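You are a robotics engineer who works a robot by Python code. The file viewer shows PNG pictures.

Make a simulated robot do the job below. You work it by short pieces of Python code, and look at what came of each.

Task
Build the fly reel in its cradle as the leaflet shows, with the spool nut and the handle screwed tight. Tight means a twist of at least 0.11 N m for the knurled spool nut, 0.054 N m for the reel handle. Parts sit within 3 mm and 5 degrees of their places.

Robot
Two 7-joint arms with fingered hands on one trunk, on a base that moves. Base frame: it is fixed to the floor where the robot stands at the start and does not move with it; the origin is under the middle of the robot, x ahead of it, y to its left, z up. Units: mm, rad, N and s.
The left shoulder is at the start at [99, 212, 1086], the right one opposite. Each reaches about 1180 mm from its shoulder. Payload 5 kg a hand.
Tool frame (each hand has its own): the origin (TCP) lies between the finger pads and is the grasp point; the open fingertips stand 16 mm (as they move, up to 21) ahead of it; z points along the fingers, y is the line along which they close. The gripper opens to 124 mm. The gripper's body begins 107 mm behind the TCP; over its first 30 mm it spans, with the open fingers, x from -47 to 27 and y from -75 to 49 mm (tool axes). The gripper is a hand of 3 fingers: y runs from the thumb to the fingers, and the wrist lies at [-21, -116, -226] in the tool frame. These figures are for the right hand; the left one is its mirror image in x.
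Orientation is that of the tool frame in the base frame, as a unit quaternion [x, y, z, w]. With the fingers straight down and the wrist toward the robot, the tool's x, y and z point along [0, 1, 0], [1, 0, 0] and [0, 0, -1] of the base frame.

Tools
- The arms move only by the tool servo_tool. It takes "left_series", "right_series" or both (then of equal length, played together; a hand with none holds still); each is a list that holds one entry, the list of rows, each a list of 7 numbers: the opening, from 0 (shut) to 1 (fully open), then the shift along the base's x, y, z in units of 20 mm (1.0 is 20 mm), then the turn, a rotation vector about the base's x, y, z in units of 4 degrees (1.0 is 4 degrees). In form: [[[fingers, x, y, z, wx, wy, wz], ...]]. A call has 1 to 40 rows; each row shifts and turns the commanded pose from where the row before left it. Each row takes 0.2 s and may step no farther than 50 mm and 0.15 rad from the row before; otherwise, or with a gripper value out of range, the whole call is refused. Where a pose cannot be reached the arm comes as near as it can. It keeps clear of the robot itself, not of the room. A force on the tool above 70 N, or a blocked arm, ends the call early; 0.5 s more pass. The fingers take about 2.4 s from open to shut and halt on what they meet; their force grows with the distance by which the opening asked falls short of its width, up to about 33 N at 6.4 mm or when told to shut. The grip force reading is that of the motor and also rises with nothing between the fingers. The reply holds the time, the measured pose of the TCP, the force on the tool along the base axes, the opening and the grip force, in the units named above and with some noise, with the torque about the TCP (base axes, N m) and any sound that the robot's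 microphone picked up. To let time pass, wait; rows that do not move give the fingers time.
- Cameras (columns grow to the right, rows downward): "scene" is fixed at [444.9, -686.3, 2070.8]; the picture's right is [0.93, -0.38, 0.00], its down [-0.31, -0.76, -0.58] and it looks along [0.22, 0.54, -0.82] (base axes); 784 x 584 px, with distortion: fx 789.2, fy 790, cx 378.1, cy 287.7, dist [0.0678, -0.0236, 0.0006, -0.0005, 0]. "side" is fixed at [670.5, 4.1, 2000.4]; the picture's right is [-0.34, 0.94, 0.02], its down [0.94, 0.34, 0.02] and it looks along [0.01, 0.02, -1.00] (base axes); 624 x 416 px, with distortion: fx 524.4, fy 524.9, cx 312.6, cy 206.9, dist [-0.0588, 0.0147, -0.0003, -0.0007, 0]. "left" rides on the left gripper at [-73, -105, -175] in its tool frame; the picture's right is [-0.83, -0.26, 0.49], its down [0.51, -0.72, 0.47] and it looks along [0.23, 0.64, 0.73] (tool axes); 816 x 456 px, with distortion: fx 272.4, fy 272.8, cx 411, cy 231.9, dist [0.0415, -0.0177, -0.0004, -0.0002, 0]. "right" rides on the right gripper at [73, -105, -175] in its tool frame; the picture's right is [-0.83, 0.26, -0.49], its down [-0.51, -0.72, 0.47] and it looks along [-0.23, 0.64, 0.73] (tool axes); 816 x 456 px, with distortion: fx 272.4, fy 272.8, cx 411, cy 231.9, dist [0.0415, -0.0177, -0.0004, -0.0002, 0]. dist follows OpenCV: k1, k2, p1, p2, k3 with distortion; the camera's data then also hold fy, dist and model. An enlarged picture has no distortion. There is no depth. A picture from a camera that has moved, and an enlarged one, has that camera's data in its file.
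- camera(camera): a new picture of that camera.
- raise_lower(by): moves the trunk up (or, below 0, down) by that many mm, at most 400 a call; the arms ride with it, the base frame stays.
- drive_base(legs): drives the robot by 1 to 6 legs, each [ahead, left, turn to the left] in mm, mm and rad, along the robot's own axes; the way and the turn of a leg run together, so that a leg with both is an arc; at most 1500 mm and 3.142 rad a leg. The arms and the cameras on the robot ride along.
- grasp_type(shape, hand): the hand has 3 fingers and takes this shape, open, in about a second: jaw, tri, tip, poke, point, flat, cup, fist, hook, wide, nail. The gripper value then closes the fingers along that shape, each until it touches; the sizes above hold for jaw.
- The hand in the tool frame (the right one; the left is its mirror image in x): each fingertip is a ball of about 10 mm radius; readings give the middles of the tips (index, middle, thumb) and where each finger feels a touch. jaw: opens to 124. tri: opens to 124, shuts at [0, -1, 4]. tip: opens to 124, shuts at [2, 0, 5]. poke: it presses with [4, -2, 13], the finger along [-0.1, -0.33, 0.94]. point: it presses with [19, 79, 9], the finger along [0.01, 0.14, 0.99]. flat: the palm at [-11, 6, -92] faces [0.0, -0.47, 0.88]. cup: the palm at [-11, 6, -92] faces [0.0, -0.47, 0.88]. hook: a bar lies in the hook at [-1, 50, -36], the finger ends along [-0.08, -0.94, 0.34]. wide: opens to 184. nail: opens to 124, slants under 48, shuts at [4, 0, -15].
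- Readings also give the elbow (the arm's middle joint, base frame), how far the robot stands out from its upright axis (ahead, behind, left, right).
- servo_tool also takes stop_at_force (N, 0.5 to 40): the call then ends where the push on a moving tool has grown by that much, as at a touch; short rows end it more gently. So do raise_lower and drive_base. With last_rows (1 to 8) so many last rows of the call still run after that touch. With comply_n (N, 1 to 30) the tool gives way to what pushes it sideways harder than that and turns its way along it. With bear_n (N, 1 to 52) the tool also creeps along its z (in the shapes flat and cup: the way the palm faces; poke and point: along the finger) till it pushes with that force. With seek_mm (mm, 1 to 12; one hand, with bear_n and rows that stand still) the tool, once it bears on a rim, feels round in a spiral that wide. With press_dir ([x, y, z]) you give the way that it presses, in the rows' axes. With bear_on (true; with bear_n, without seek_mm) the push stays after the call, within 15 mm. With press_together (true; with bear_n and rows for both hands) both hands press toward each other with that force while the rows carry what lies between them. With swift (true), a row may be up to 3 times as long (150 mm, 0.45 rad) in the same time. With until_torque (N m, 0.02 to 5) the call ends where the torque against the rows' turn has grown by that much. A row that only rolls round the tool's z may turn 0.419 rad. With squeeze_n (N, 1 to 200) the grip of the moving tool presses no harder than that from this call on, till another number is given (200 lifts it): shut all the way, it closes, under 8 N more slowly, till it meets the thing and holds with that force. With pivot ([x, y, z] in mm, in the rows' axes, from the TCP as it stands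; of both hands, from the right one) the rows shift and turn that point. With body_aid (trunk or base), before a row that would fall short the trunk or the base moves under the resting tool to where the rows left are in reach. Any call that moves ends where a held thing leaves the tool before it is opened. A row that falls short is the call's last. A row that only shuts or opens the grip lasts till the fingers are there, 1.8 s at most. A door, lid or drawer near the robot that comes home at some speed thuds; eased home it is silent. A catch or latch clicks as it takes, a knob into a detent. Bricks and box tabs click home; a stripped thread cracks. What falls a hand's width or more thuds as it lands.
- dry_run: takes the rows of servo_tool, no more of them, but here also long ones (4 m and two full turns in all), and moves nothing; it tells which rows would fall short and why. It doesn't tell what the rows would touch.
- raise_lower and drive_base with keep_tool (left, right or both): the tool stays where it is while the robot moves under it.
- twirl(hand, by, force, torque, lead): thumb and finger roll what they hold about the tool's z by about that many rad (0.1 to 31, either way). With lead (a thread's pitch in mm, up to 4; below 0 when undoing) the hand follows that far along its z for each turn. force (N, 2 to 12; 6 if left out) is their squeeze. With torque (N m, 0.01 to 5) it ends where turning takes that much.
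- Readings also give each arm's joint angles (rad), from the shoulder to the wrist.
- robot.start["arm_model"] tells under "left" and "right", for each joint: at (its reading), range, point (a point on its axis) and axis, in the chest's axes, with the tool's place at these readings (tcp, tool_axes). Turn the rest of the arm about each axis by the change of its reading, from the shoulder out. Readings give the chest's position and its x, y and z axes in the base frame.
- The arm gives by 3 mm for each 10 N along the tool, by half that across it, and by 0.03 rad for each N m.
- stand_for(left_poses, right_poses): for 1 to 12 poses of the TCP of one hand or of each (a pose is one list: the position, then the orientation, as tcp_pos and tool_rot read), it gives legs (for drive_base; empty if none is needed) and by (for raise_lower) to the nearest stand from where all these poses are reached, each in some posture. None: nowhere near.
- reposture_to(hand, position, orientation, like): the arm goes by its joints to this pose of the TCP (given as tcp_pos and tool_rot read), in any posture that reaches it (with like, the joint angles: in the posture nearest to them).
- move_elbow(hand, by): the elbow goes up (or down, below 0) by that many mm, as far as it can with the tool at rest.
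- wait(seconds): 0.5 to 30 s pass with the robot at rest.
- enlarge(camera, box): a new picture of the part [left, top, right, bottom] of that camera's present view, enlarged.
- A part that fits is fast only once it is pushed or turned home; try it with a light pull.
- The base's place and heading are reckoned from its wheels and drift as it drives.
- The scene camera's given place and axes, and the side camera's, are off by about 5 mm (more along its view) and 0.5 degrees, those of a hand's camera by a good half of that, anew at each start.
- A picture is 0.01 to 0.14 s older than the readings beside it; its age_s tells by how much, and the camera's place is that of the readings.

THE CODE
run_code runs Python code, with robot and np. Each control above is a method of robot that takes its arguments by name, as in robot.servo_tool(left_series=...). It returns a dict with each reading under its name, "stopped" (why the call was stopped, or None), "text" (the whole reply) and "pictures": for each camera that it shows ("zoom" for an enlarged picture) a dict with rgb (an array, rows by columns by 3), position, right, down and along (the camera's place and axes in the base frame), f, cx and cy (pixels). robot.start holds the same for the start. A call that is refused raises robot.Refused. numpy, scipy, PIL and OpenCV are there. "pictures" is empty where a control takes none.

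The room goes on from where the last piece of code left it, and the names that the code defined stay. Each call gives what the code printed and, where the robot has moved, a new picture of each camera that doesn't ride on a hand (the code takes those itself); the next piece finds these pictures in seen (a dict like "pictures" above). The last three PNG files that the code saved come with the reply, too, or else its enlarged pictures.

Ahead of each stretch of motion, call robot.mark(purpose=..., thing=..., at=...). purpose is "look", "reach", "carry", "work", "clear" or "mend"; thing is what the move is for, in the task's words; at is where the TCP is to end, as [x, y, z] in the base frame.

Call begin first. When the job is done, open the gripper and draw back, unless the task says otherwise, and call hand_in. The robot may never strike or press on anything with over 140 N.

Request:
begin()

```text
The code runs in /workdir/runs/start0.
clock: 0.0
left_tcp_pos: [663.7, 313.9, 1122.5]
left_tool_rot: [0.707, 0.707, 0.0, 0.0]
left_ft_force: [-0.6, 0.0, -0.1]
left_moment: [-0.02, 0.02, -0.03]
left_finger_gap: 123.7
left_finger_force: 0.1
left_shape: jaw
left_fingertips: [[-9.0, 71.7, 5.3], [15.6, 70.8, 5.6], [0.2, -71.5, 2.4]]
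left_joint angles: [1.852, 0.916, -0.442, 2.066, 1.175, -2.011, 0.735]
left_elbow: [395.0, 581.9, 1012.9]
right_tcp_pos: [684.7, -271.5, 1108.1]
right_tool_rot: [0.707, 0.708, 0.0, 0.0]
right_ft_force: [0.4, -0.3, -0.4]
right_moment: [-0.03, 0.01, 0.01]
right_finger_gap: 123.4
right_finger_force: 0.0
right_shape: jaw
right_fingertips: [[9.1, 71.1, 3.7], [-16.7, 72.1, 4.8], [0.0, -71.7, 2.1]]
right_joint angles: [1.974, 0.932, -0.668, 2.056, -1.946, 1.897, -2.309]
right_elbow: [400.6, -584.9, 1046.4]
trunk travel left (down, up): [-275.0, 288.0]
robot x, y, heading: [0.0, 0.6, -0.0]
stands out: [781.0, 297.0, 680.0, 679.0]
chest position: [83.2, -0.6, 1097.8]
chest axes: [[0.8074, 0.0, -0.59], [0.0, 1.0, 0.0], [0.59, 0.0, 0.8074]]
at 0 s; pictures: scene, side
```

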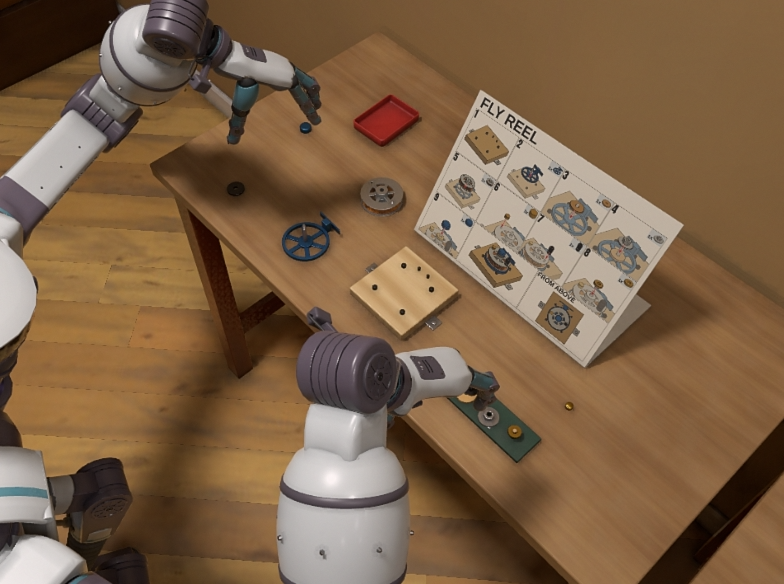

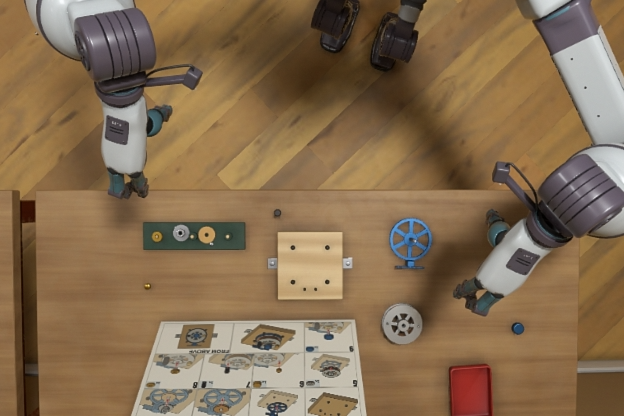

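```python
from PIL import Image
import cv2
print(robot.start.keys())
def save(p,name,scale=1):
    im=Image.fromarray(p['rgb'] if isinstance(p,dict) else p)
    if scale!=1: im=im.resize((int(im.width*scale),int(im.height*scale)),Image.LANCZOS)
    im.save(name)
r=robot.enlarge(camera='scene',box=[410,80,690,370])
print(r['text'])
z=r['pictures']['zoom']; print({k:(v if k!='rgb' else v.shape) for k,v in z.items()})
save(z,'leaf.png')
```

```text
dict_keys(['stopped', 'text', 'clock', 'left_tcp_pos', 'left_tool_rot', 'left_ft_force', 'left_moment', 'left_finger_gap', 'left_finger_force', 'left_shape', 'left_fingertips', 'left_joint angles', 'left_elbow', 'right_tcp_pos', 'right_tool_rot', 'right_ft_force', 'right_moment', 'right_finger_gap', 'right_finger_force', 'right_shape', 'right_fingertips', 'right_joint angles', 'right_elbow', 'trunk travel left (down, up)', 'robot x, y, heading', 'stands out', 'chest position', 'chest axes', 'pictures', 'arm_model'])
2.02 times; it has an f, cx and cy of its own
{'position': array([ 444.9, -686.3, 2070.8]), 'right': array([ 0.9265, -0.3763,  0.    ]), 'down': array([-0.3072, -0.7562, -0.5778]), 'along': array([ 0.2174,  0.5353, -0.8162]), 'f': 1598.0, 'cx': 47.0, 'cy': 418.3, 'age_s': 0.119, 'rgb': (585, 784, 3)}
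at 0 s; pictures: leaf.png
```

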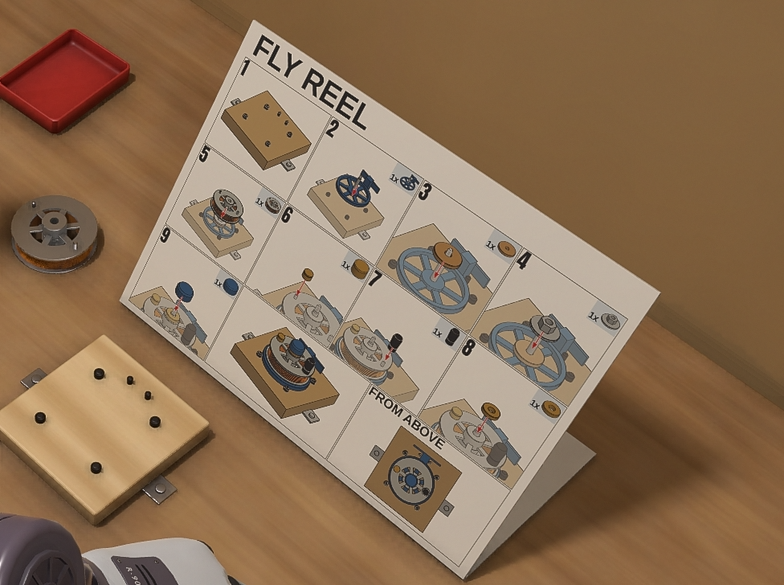

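```python
def enl(cam,box):
    return robot.enlarge(camera=cam,box=[int(b) for b in box])['pictures']['zoom']
save(enl('scene',[450,110,580,207]),'a.png',1.4)
save(enl('scene',[540,165,670,285]),'b.png',1.4)
save(enl('scene',[415,165,545,265]),'c.png',1.4)
```

```text
at 0 s; pictures: a.png, b.png, c.png
```

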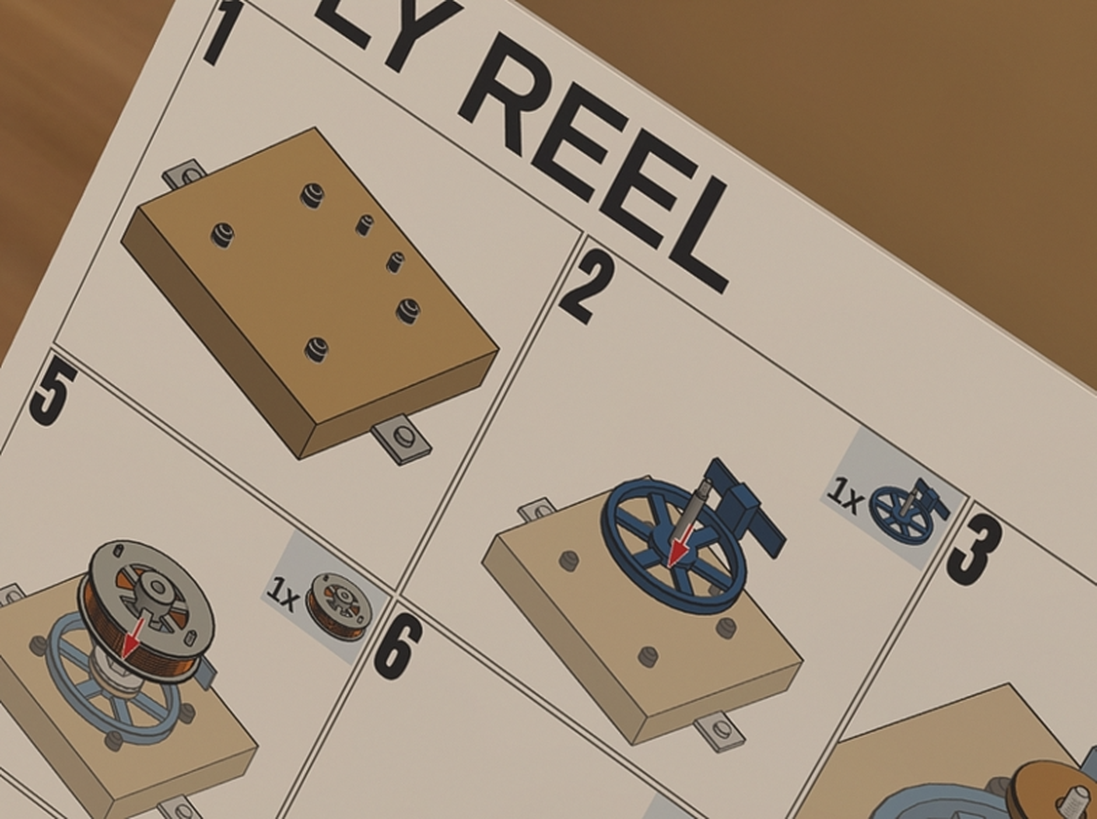

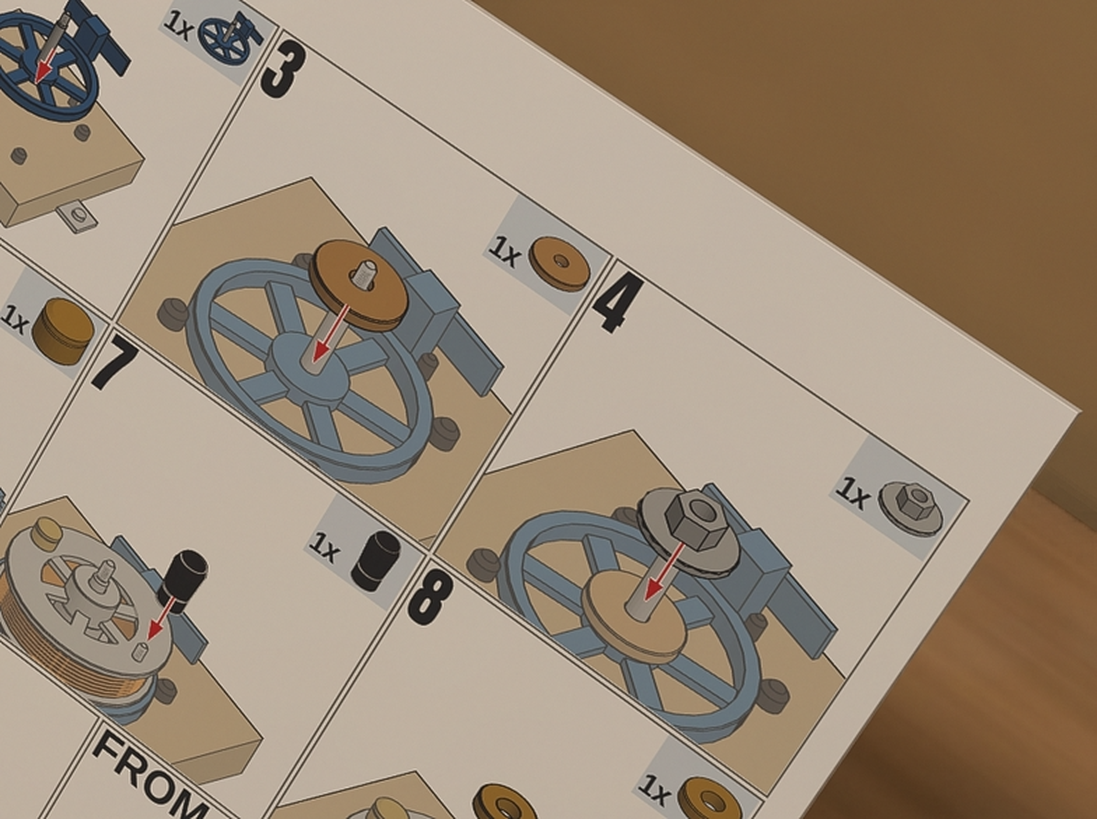

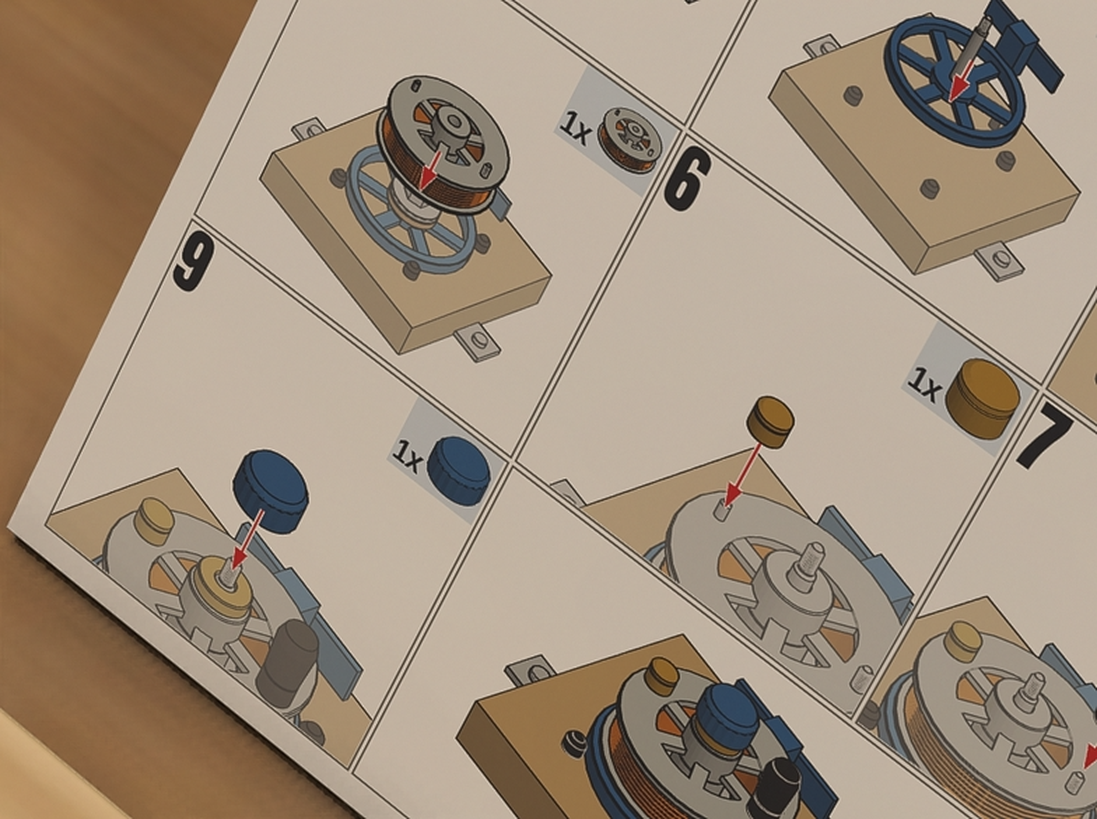

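```python
save(enl('scene',[480,205,600,295]),'a.png',1.4)
save(enl('scene',[520,255,640,345]),'b.png',1.4)
save(enl('scene',[415,210,535,300]),'c.png',1.4)
```

```text
at 0 s; pictures: a.png, b.png, c.png
```

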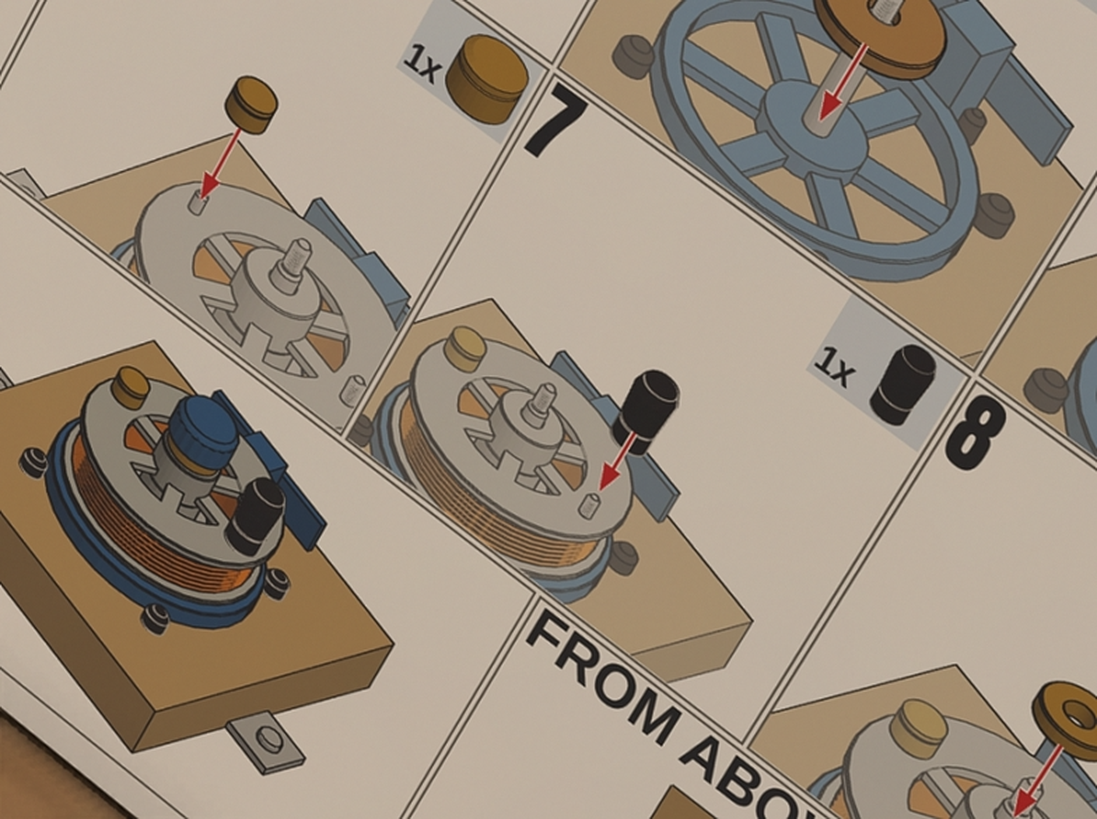

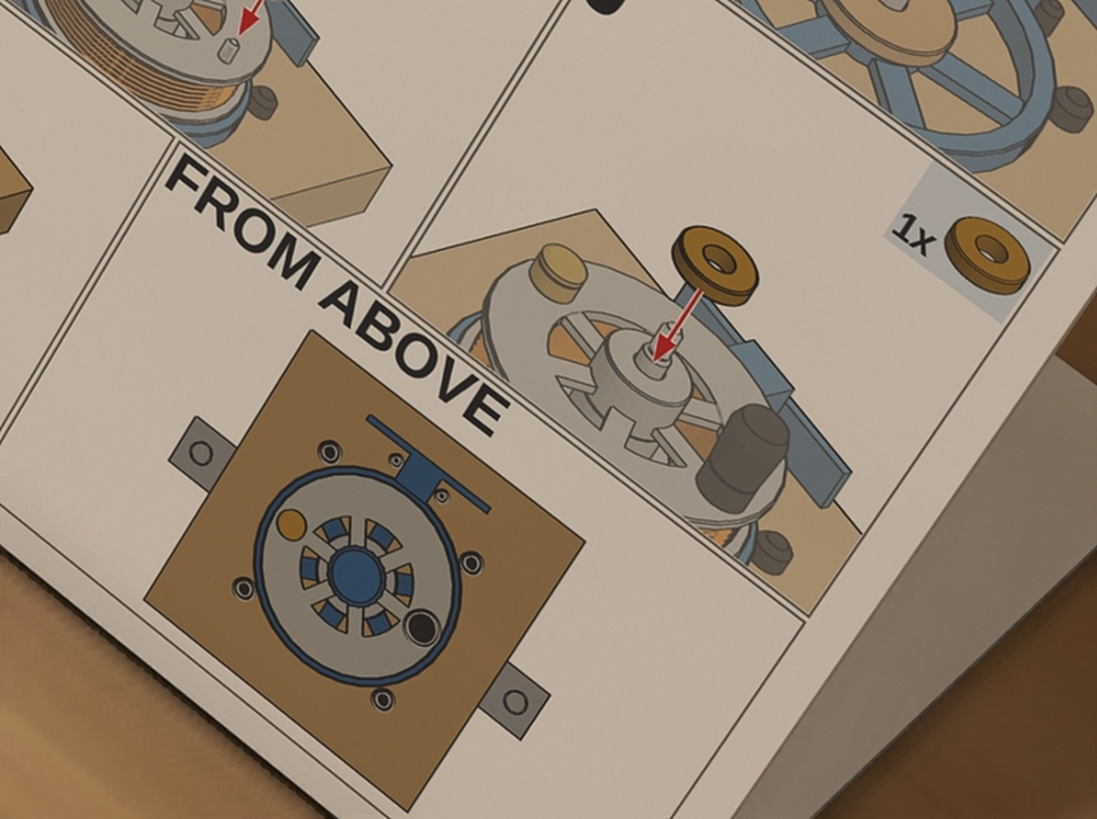

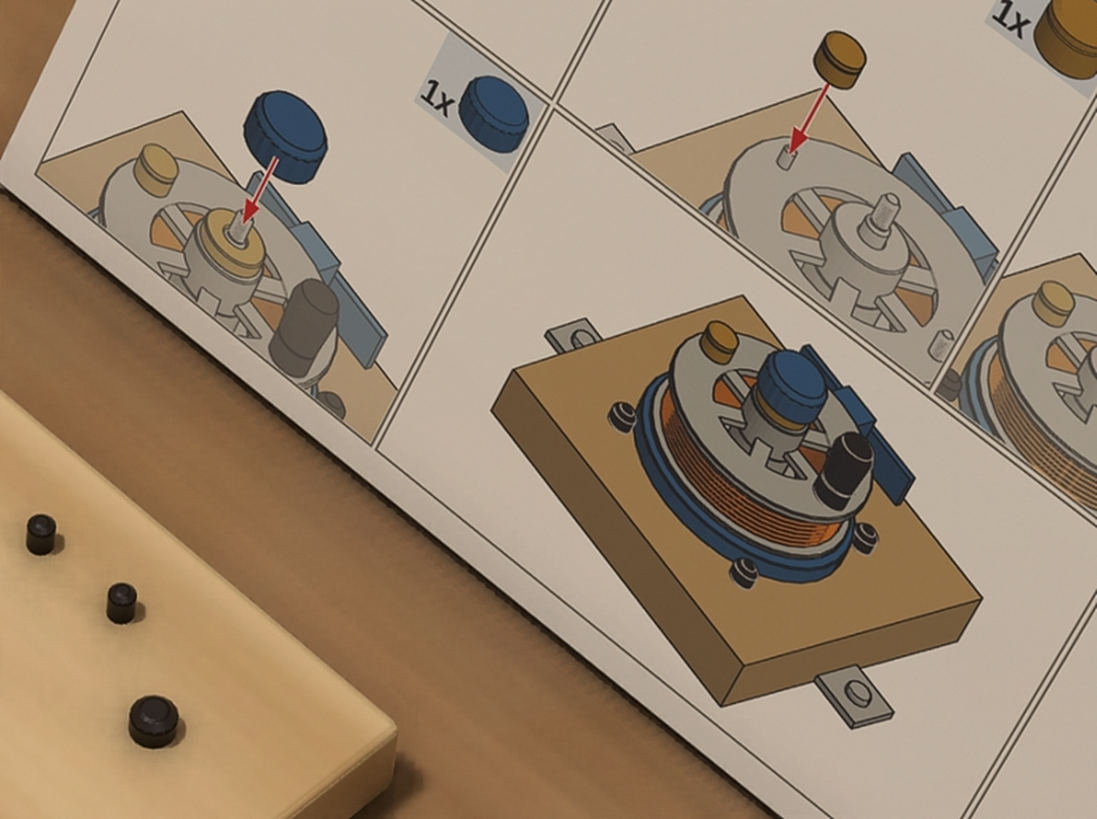

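```python
save(enl('side',[135,200,255,300]),'a.png',1.5)
save(enl('side',[255,200,375,310]),'b.png',1.5)
save(enl('side',[370,205,540,350]),'c.png',1.5)
```

```text
at 0 s; pictures: a.png, b.png, c.png
```

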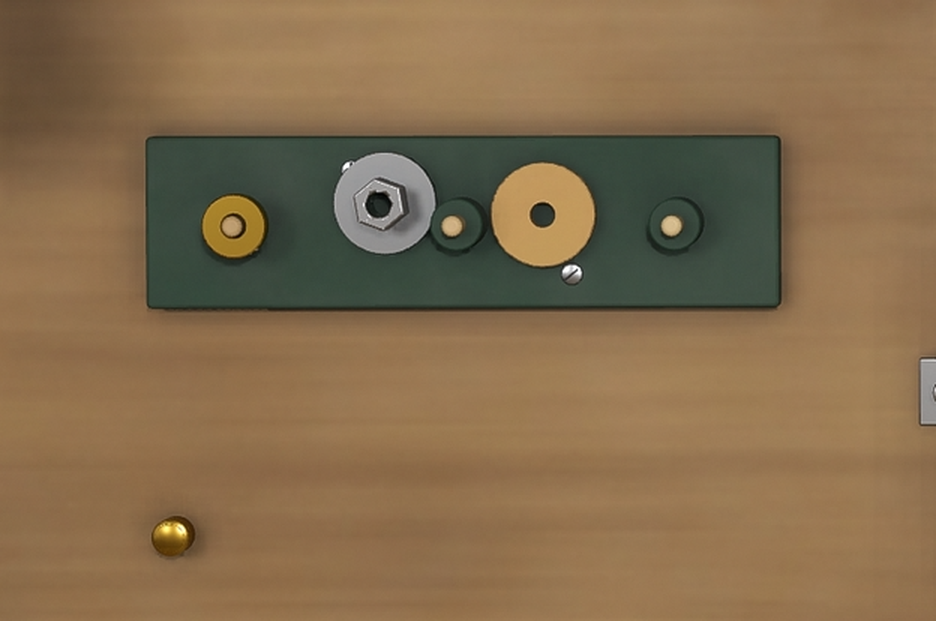

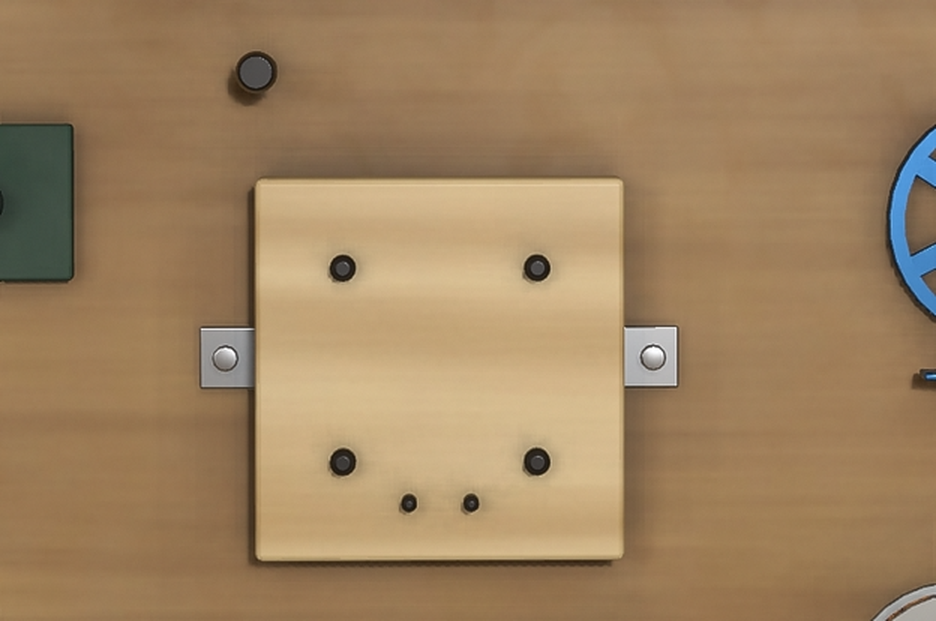

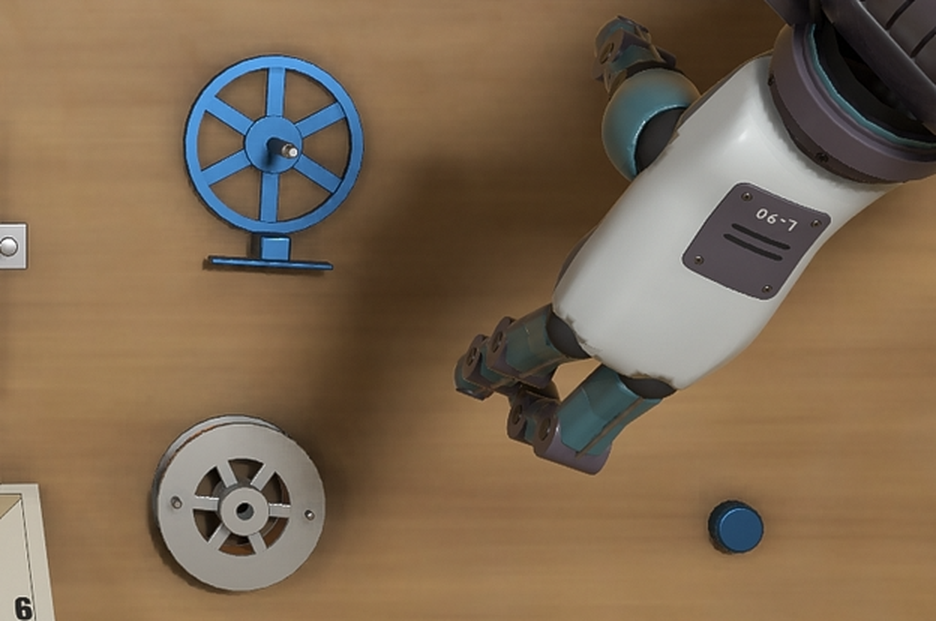

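```python
save(enl('scene',[270,170,410,275]),'a.png',1.4)
save(enl('scene',[445,360,585,465]),'b.png',1.4)
save(enl('scene',[210,105,340,205]),'c.png',1.4)
```

```text
at 0 s; pictures: a.png, b.png, c.png
```

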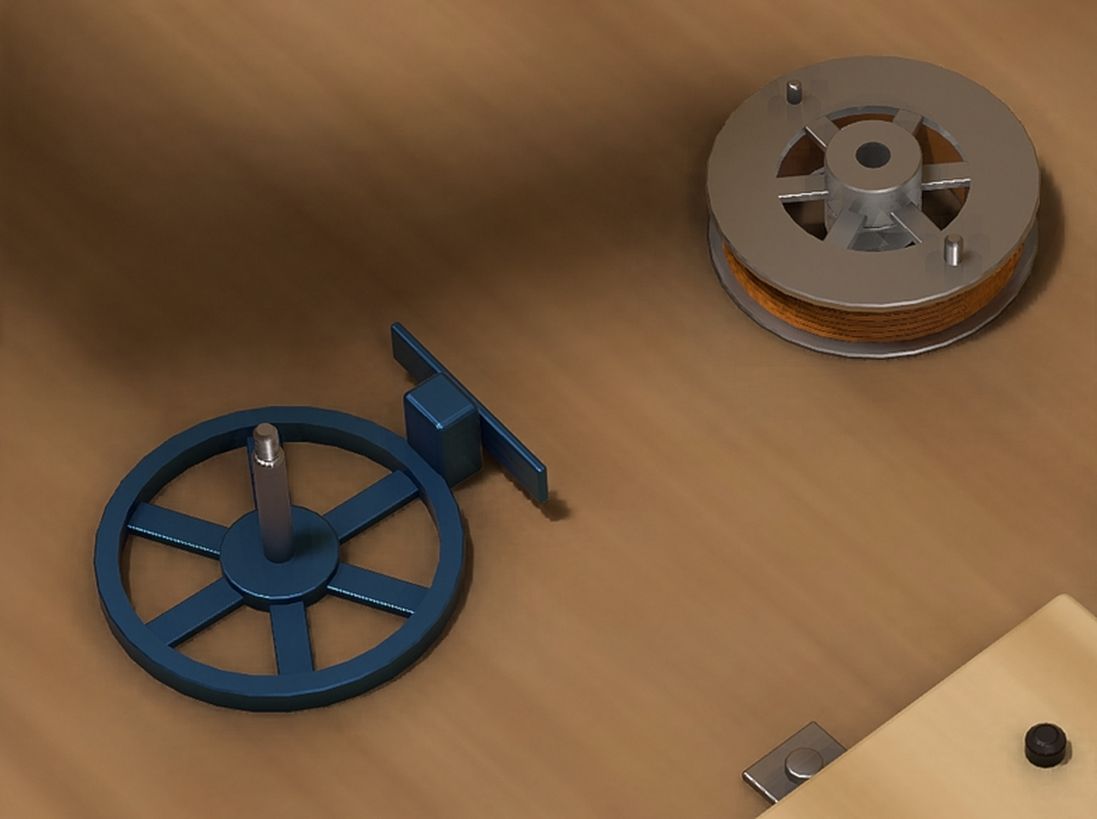

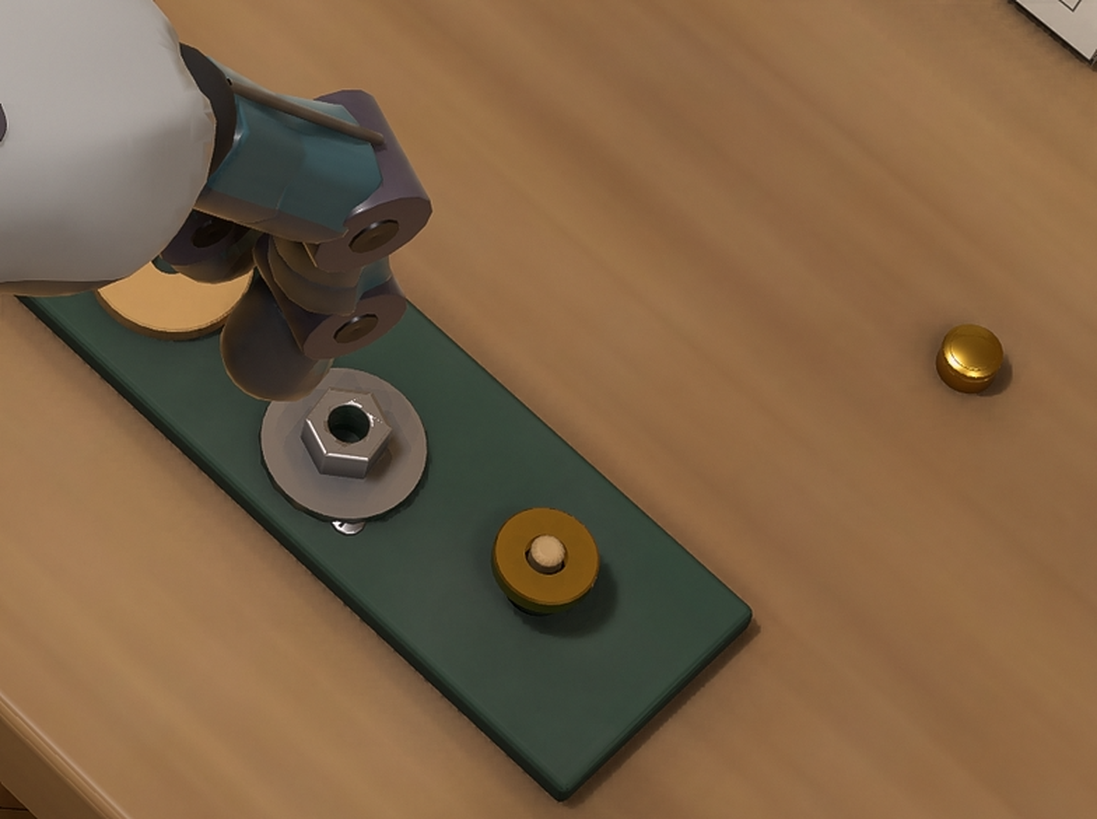

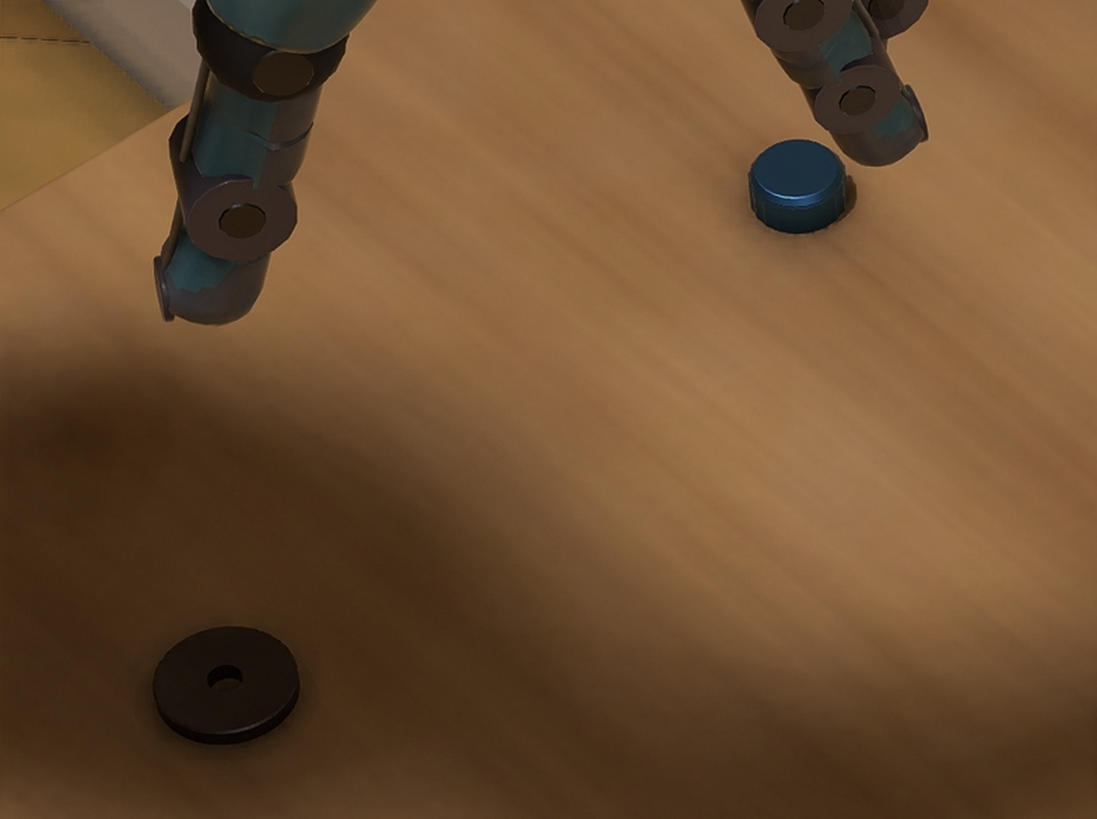

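```python
L=robot.camera(camera='left')['pictures']['left']; R=robot.camera(camera='right')['pictures']['right']
save(L,'a.png',1.6); save(R,'b.png',1.6)
print({k:v for k,v in L.items() if k!='rgb'})
print({k:v for k,v in robot.start['pictures']['side'].items() if k!='rgb'})
print(robot.start['arm_model'])
```

```text
{'position': array([ 558.7,  239.6, 1297.9]), 'right': array([-0.2618, -0.8305, -0.4918]), 'down': array([-0.7222,  0.5066, -0.471 ]), 'along': array([ 0.6403,  0.2317, -0.7323]), 'f': 272.4, 'cx': 411.0, 'cy': 231.9, 'fy': 272.8, 'dist': array([ 0.0415, -0.0177, -0.0004, -0.0002,  0.    ]), 'model': 'radial', 'age_s': 0.045}
{'position': array([ 670.5,    4.1, 2000.4]), 'right': array([-0.3414,  0.9397,  0.0189]), 'down': array([0.9398, 0.3411, 0.0199]), 'along': array([ 0.0122,  0.0245, -0.9996]), 'f': 524.4, 'cx': 312.6, 'cy': 206.9, 'fy': 524.9, 'dist': array([-0.0588,  0.0147, -0.0003, -0.0007,  0.    ]), 'model': 'radial', 'age_s': 0.074}
{'left': {'at': [1.85232, 0.917, -0.44174, 2.06717, 1.17373, -2.0101, 0.73478], 'range': [[-1.15192, 2.96706], [-0.40143, 2.56563], [-2.56563, 2.56563], [0.03491, 2.51327], [-2.86234, 2.86234], [-2.00713, 2.00713], [-3.00197, 3.00197]], 'point': [[20.0, 127.9, 0.0], [20.0, 211.7, 0.0], [103.8, 325.6, 24.3], [302.2, 582.1, 115.4], [291.9, 517.0, 245.5], [228.1, 334.8, 475.5], [280.7, 334.8, 459.6]], 'axis': [[0.0, -1.0, 0.0], [-0.2779, 0.0, 0.9606], [-0.5842, -0.7938, -0.169], [0.8081, -0.5498, -0.2113], [0.2124, 0.6067, -0.766], [-0.1942, -0.7421, -0.6416], [-0.9571, 0.0, 0.2897]], 'slides': [False, False, False, False, False, False, False], 'tcp': [454.6, 313.5, 361.8], 'tool_axes': [[0.0, 1.0, -0.0001], [0.8074, 0.0, 0.5901], [0.5901, 0.0, -0.8074]]}, 'right': {'at': [1.97414, 0.9327, -0.66811, 2.05513, -1.94691,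 1.89735, -2.30925], 'range': [[-1.15192, 2.96706], [-0.40143, 2.56563], [-2.56563, 2.56563], [0.03491, 2.51327], [-2.86234, 2.86234], [-2.00713, 2.00713], [-3.00197, 3.00197]], 'point': [[20.0, -128.0, 0.0], [20.0, -211.7, 0.0], [98.6, -327.0, 33.5], [287.5, -582.8, 144.8], [290.1, -503.1, 266.9], [253.2, -292.7, 477.9], [305.9, -292.7, 462.0]], 'axis': [[0.0, -1.0, 0.0], [0.3924, 0.0, -0.9198], [0.5479, -0.8032, 0.2337], [-0.8231, -0.4676, 0.3224], [-0.1227, 0.7006, 0.7029], [-0.2135, 0.673, -0.7081], [0.9573, -0.0004, -0.289]], 'slides': [False, False, False, False, False, False, False], 'tcp': [479.9, -271.5, 364.3], 'tool_axes': [[0.0003, 1.0, -0.0002], [0.807, -0.0001, 0.5906], [0.5906, -0.0004, -0.807]]}}
at 0 s; pictures: a.png, b.png
```

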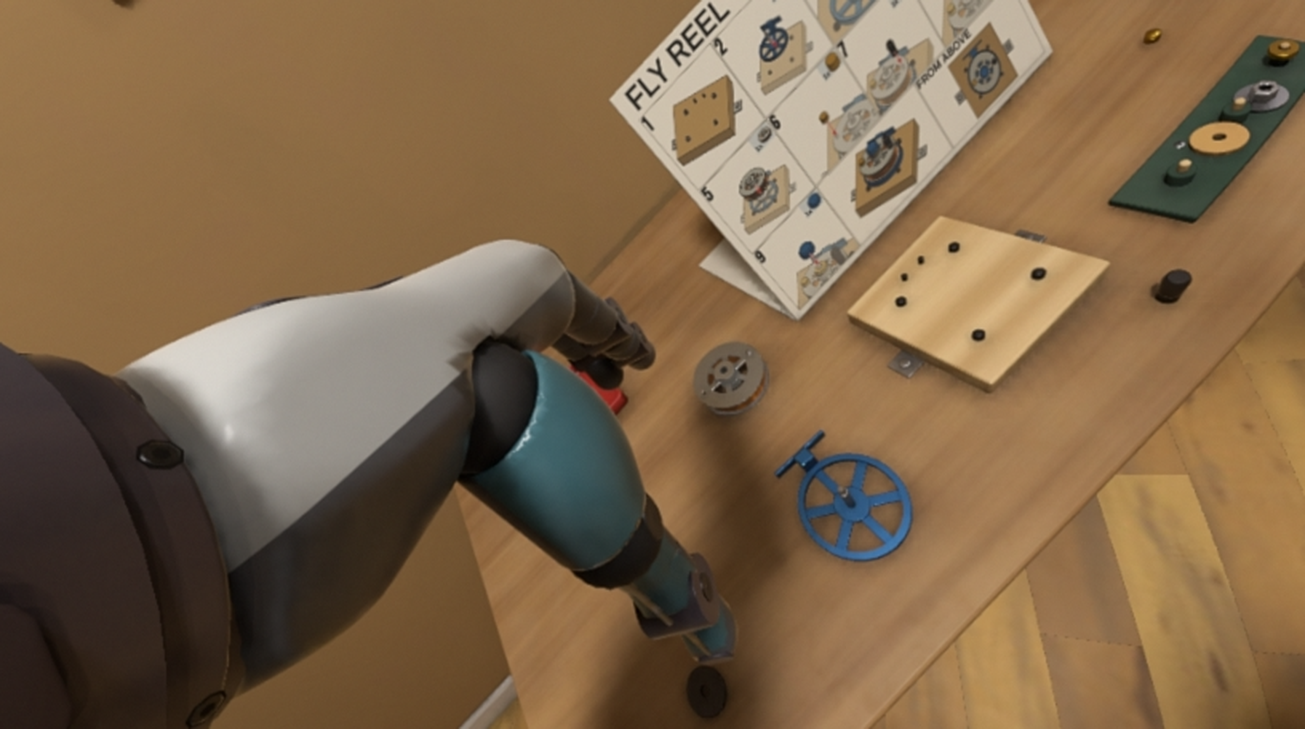

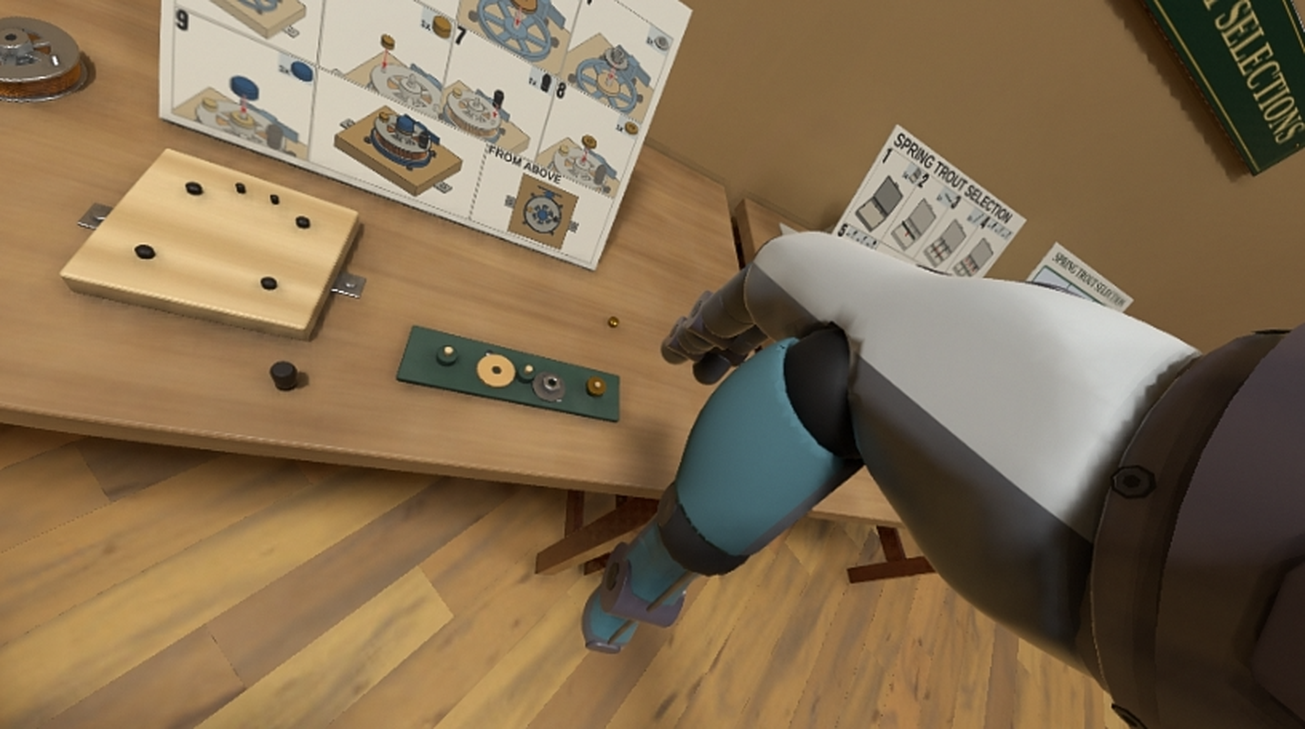

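```python
from scipy.spatial.transform import Rotation as Rot
from scipy.optimize import least_squares
np.set_printoptions(precision=2,suppress=True,linewidth=160)
def Rm(p): return np.array([p['right'],p['down'],p['along']])
def proj(p,P):
    P=np.atleast_2d(np.array(P,float)); q=(P-p['position'])@Rm(p).T
    x=q[:,0]/q[:,2]; y=q[:,1]/q[:,2]
    if 'dist' in p:
        k1,k2,p1,p2,k3=p['dist']; r2=x*x+y*y; s=1+k1*r2+k2*r2*r2+k3*r2**3
        x,y=x*s+2*p1*x*y+p2*(r2+2*x*x), y*s+p1*(r2+2*y*y)+2*p2*x*y
    o=np.c_[p['f']*x+p['cx'],p.get('fy',p['f'])*y+p['cy']]
    return o[0] if len(o)==1 else o
def ray(p,u,v):
    K=np.array([[p['f'],0,p['cx']],[0,p.get('fy',p['f']),p['cy']],[0,0,1.]])
    if 'dist' in p:
        x,y=cv2.undistortPoints(np.array([[[u,v]]],float),K,np.array(p['dist']))[0,0]
    else: x,y=(u-p['cx'])/p['f'],(v-p['cy'])/p['f']
    d=np.array([x,y,1])@Rm(p); return np.array(p['position']),d/np.linalg.norm(d)
def onz(p,u,v,z):
    o,d=ray(p,u,v); return o+d*(z-o[2])/d[2]
def tri(obs):
    A=np.zeros((3,3));b=np.zeros(3);rs=[ray(*o) for o in obs]
    for o,d in rs:
        M=np.eye(3)-np.outer(d,d);A+=M;b+=M@o
    P=np.linalg.solve(A,b)
    return P,np.array([np.linalg.norm(np.cross(P-o,d)) for o,d in rs])
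S0=robot.start['pictures']['scene']; T0=robot.start['pictures']['side']; L0=L; R0=R
pts={'pegNL':[(S0,375,287),(T0,327.5,247.5),(L0,978/1.6,335/1.6),(R0,145/1.6,251/1.6)],
'pegNR':[(S0,402.5,311.5),(T0,292.8,247.5),(L0,1038/1.6,273/1.6),(R0,269/1.6,283/1.6)],
'pegFL':[(S0,404,265.5),(T0,327.5,282),(L0,901/1.6,301/1.6),(R0,194/1.6,188/1.6)],
'pegFR':[(S0,431,289),(T0,292.8,282),(L0,953/1.6,247/1.6),(R0,303/1.6,221/1.6)],
'cw':[(S0,569.5,406),(T0,147.5,286.5),(L0,1152/1.6,35/1.6),(R0,613/1.6,322/1.6)],
'brass':[(S0,515,431),(T0,157,236.5),(L0,1282/1.6,46/1.6),(R0,597/1.6,384/1.6)],
'spool':[(S0,381.5,190),(T0,402.5,324),(L0,724/1.6,370/1.6),(R0,10/1.6,36/1.6)],
'nut':[(S0,305.5,126.5),(T0,518,328.5)],
'handle':[(T0,277.3,212.5),(L0,1177/1.6,280/1.6),(R0,283/1.6,370/1.6)],
'spindle':[(S0,304,225),(T0,413,240.5),(L0,842/1.6,493/1.6)],
'cork':[(T0,206.5,234.5),(L0,1219/1.6,137/1.6),(R0,496/1.6,370/1.6)],
'clutch':[(S0,489,414),(T0,180.5,233),(L0,1264/1.6,89/1.6),(R0,550/1.6,382/1.6)],
}
for k,o in pts.items(): print(k,*tri(o))
```

```text
pegNL [753.82  85.9  899.38] [1.5  3.87 2.55 3.89]
pegNR [778.6   17.41 899.76] [1.03 3.68 2.19 3.71]
pegFL [821.8  110.34 900.17] [1.57 4.31 2.87 3.69]
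pegFR [846.4   42.38 900.7 ] [1.93 3.46 2.29 4.27]
cw [ 965.74 -247.09  879.78] [1.4  3.88 2.56 2.37]
brass [ 855.37 -259.29  897.6 ] [1.61 3.89 1.68 3.52]
spool [851.62 291.35 908.45] [2.22 2.22 2.07 4.15]
nut [779.06 546.56 879.81] [1.94 1.94]
handle [721.16 -37.74 896.72] [3.19 2.69 3.84]
spindle [675.47 248.82 926.73] [1.23 2.57 2.18]
cork [ 816.03 -163.28  888.29] [3.1 2.4 3.6]
clutch [ 831.4  -215.51  893.  ] [1.26 3.26 2.65 3.05]
at 0 s; pictures: none, as the robot has not moved
```

```python
from PIL import ImageDraw
def cur(cam):
    return {'scene':S0,'side':T0}[cam] if cam in('scene','side') else robot.camera(camera=cam)['pictures'][cam]
def zoom(cam,P,zf=6,base=None):
    p=base or cur(cam); H,W=p['rgb'].shape[:2]; u,v=proj(p,P); w,h=W/zf,H/zf
    l=min(max(u-w/2,0),W-w); t=min(max(v-h/2,0),H-h)
    z=enl(cam,[round(l),round(t),round(l+w),round(t+h)]); z['cam']=cam; return z
def grid(p,name,scale=1.5,step=50,ov=None,crop=None):
    im=Image.fromarray(p['rgb']); x0=y0=0
    if crop is not None:
        x0,y0,x1,y1=[int(c) for c in crop]; im=im.crop((x0,y0,x1,y1))
    w,h=im.size
    im=im.resize((int(w*scale),int(h*scale)),Image.BICUBIC); d=ImageDraw.Draw(im)
    f=lambda u,v:((u-x0+.5)*scale-.5,(v-y0+.5)*scale-.5)
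    if step:
        for x in range((x0//step+1)*step,x0+w,step):
            X=f(x,0)[0]; d.line([(X,0),(X,8)],fill=(255,255,0)); d.text((X+2,8),str(x),fill=(255,255,0))
        for y in range((y0//step+1)*step,y0+h,step):
            Y=f(0,y)[1]; d.line([(0,Y),(8,Y)],fill=(255,255,0)); d.text((10,Y-5),str(y),fill=(255,255,0))
    for o in (ov or []):
        pts_,col=o if isinstance(o,tuple) else (o,(255,0,0))
        for u,v in np.atleast_2d(pts_):
            X,Y=f(u,v); d.ellipse([X-1,Y-1,X+1,Y+1],fill=col)
    if name: im.save(name)
    return im
C=np.array([800,64,897.])
Zc={c:zoom(c,C,zf) for c,zf in(('side',5),('scene',5.5),('left',4),('right',3.6))}
grid(Zc['scene'],'a.png',1.0);grid(Zc['left'],'b.png',1.0);grid(Zc['right'],'c.png',1.0)
for c,z in Zc.items(): print(c,z['rgb'].shape,z['f'],z['cx'],z['cy'],z['position'],z['along'])
```

```text
side (414, 624, 3) 2608.5 332.4 -75.2 [ 670.5    4.1 2000.4] [ 0.01  0.02 -1.  ]
scene (585, 784, 3) 4327.8 252.9 285.1 [ 444.9 -686.3 2070.8] [ 0.22  0.54 -0.82]
left (453, 816, 3) 1093.6 -339.5 428.0 [ 558.7  239.6 1297.9] [ 0.64  0.23 -0.73]
right (453, 816, 3) 975.1 1367.3 519.7 [ 580.7 -198.3 1285.2] [ 0.64 -0.23 -0.73]
at 0 s; pictures: a.png, b.png, c.png
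```

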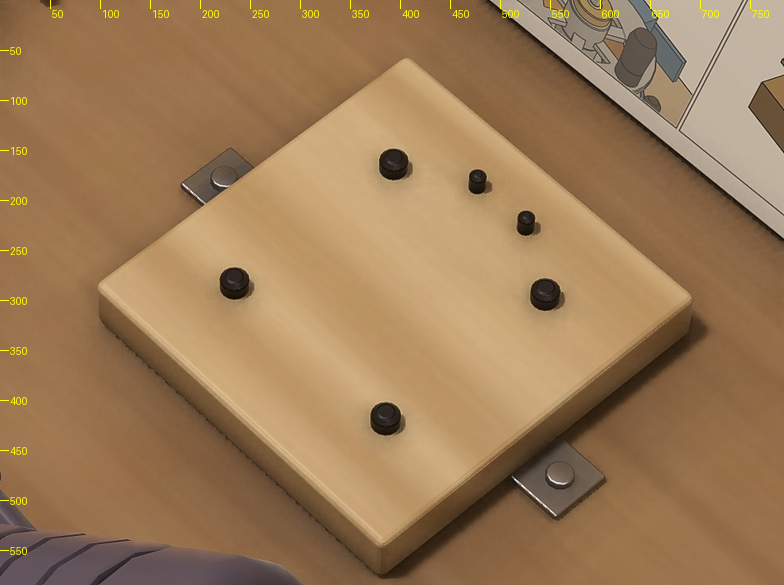

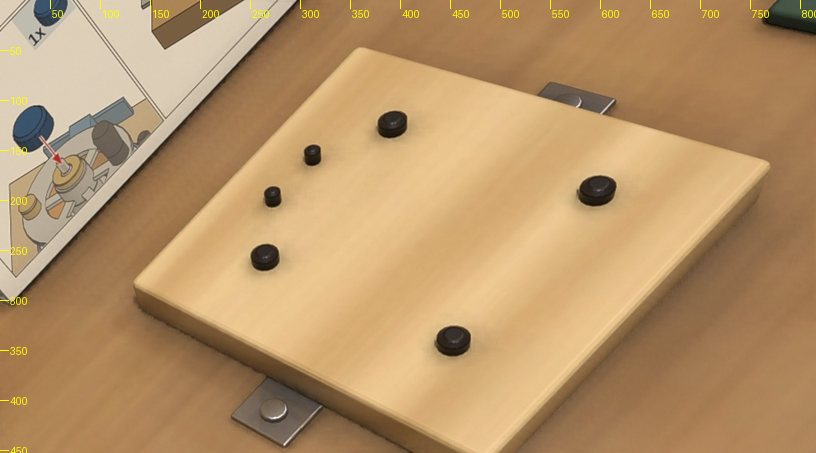

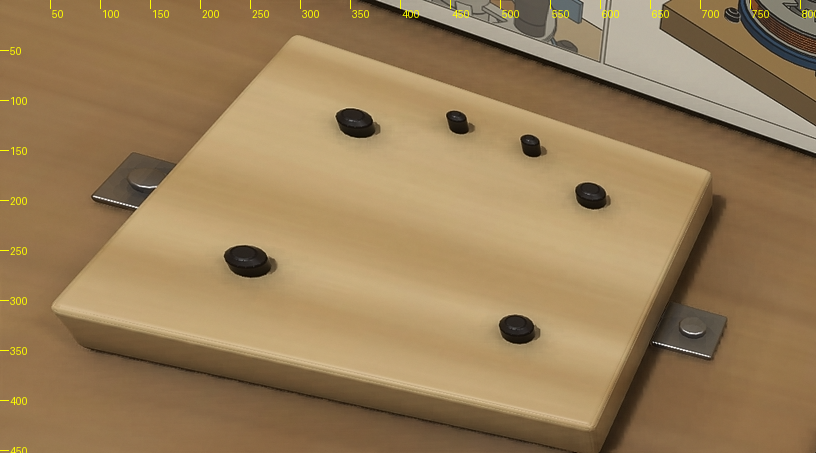

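```python
def blob(p,P,rad=22,thr=70):
    u,v=proj(p,P); g=p['rgb'].astype(float).mean(2); H,W=g.shape
    m=(g<thr).astype(np.uint8); m=cv2.morphologyEx(m,cv2.MORPH_CLOSE,np.ones((5,5),np.uint8))
    n,lab,st,ce=cv2.connectedComponentsWithStats(m)
    best=None
    for i in range(1,n):
        if st[i,4]<60: continue
        d=np.hypot(*(ce[i]-[u,v]))
        if best is None or d<best[0]: best=(d,i)
    i=best[1]; cs,_=cv2.findContours((lab==i).astype(np.uint8),cv2.RETR_EXTERNAL,cv2.CHAIN_APPROX_NONE)
    M=cv2.moments(cv2.convexHull(cs[0])); return M['m10']/M['m00'],M['m01']/M['m00']
rough={k:tri(o)[0] for k,o in pts.items()}
rough['pinL']=np.array([832.5,93,900]); rough['pinR']=np.array([840.5,71,900])
OBS={}
for k in ['pegNL','pegNR','pegFL','pegFR','pinL','pinR']:
    OBS[k]=[(z,*blob(z,rough[k],thr=75 if c!='side' else 95)) for c,z in Zc.items()]
    print(k,[np.round(o[1:],1) for o in OBS[k]],*tri(OBS[k]))
def sheet(zs,P,name,half=130,scale=2.0,ovs=None,step=20):
    ims=[]
    for i,z in enumerate(zs):
        u,v=proj(z,P); H,W=z['rgb'].shape[:2]
        x0=int(min(max(u-half,0),W-2*half)); y0=int(min(max(v-half,0),H-2*half))
        ims.append(grid(z,None,scale,step,ov=ovs[i] if ovs else None,crop=(x0,y0,x0+2*half,y0+2*half)))
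    n=len(ims); w,h=ims[0].size; cols=2 if n>1 else 1; rows=(n+1)//2
    S=Image.new('RGB',(w*cols,h*rows))
    for i,im in enumerate(ims): S.paste(im,((i%2)*w,(i//2)*h))
    S.save(name)
Z={}
for k in ['spindle','spool','cork','clutch','brass','cw','handle','nut']:
    Z[k]={}
    for c in ['side','scene','left','right']:
        b={'side':T0,'scene':S0,'left':L0,'right':R0}[c]; u,v=proj(b,rough[k]); H,W=b['rgb'].shape[:2]
        if 0<u<W and 0<v<H: Z[k][c]=zoom(c,rough[k]-[0,0,15 if k=='spindle' else 0],6 if not(k in('spindle','spool') and c in('left','right')) else 4.5,base=b)
    print(k,list(Z[k]))
sheet(list(Z['spindle'].values()),rough['spindle']-[0,0,25],'a.png',half=200,scale=1.5)
sheet(list(Z['spool'].values()),rough['spool'],'b.png',half=200,scale=1.5)
```

```text
pegNL [array([404.6, 127.3]), array([234.9, 283.6]), array([452.7, 340.7]), array([248.6, 261.1])] [753.74  85.55 898.44] [3.63 1.83 2.67 3.65]
pegNR [array([233.2, 127.7]), array([386.1, 419.1]), array([596.6, 190.5]), array([518. , 329.2])] [778.66  17.21 898.38] [3.77 1.39 2.64 3.76]
pegFL [array([404.7, 298.3]), array([394.3, 164.4]), array([264.6, 257.2]), array([356.5, 123.1])] [821.8  110.25 899.18] [3.71 1.65 2.91 3.71]
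pegFR [array([245.4, 268.9]), array([546. , 294.7]), array([392. , 124.1]), array([591.4, 195.8])] [841.46  41.34 902.58] [9.72 3.18 0.83 6.78]
pinL [array([346.2, 335.1]), array([478.6, 182.1]), array([272.3, 196.5]), array([458.6, 122.5])] [844.78  92.21 899.89] [3.72 1.48 2.93 3.69]
pinR [array([291.4, 335.2]), array([527.4, 223.5]), array([312.2, 155. ]), array([531.8, 145.9])] [852.75  70.35 899.86] [3.76 1.27 2.94 3.69]
spindle ['side', 'scene', 'left', 'right']
spool ['side', 'scene', 'left', 'right']
cork ['side', 'scene', 'left', 'right']
clutch ['side', 'scene', 'left', 'right']
brass ['side', 'scene', 'left', 'right']
cw ['side', 'scene', 'left', 'right']
handle ['side', 'scene', 'left', 'right']
nut ['side', 'scene', 'left']
at 0 s; pictures: a.png, b.png
```

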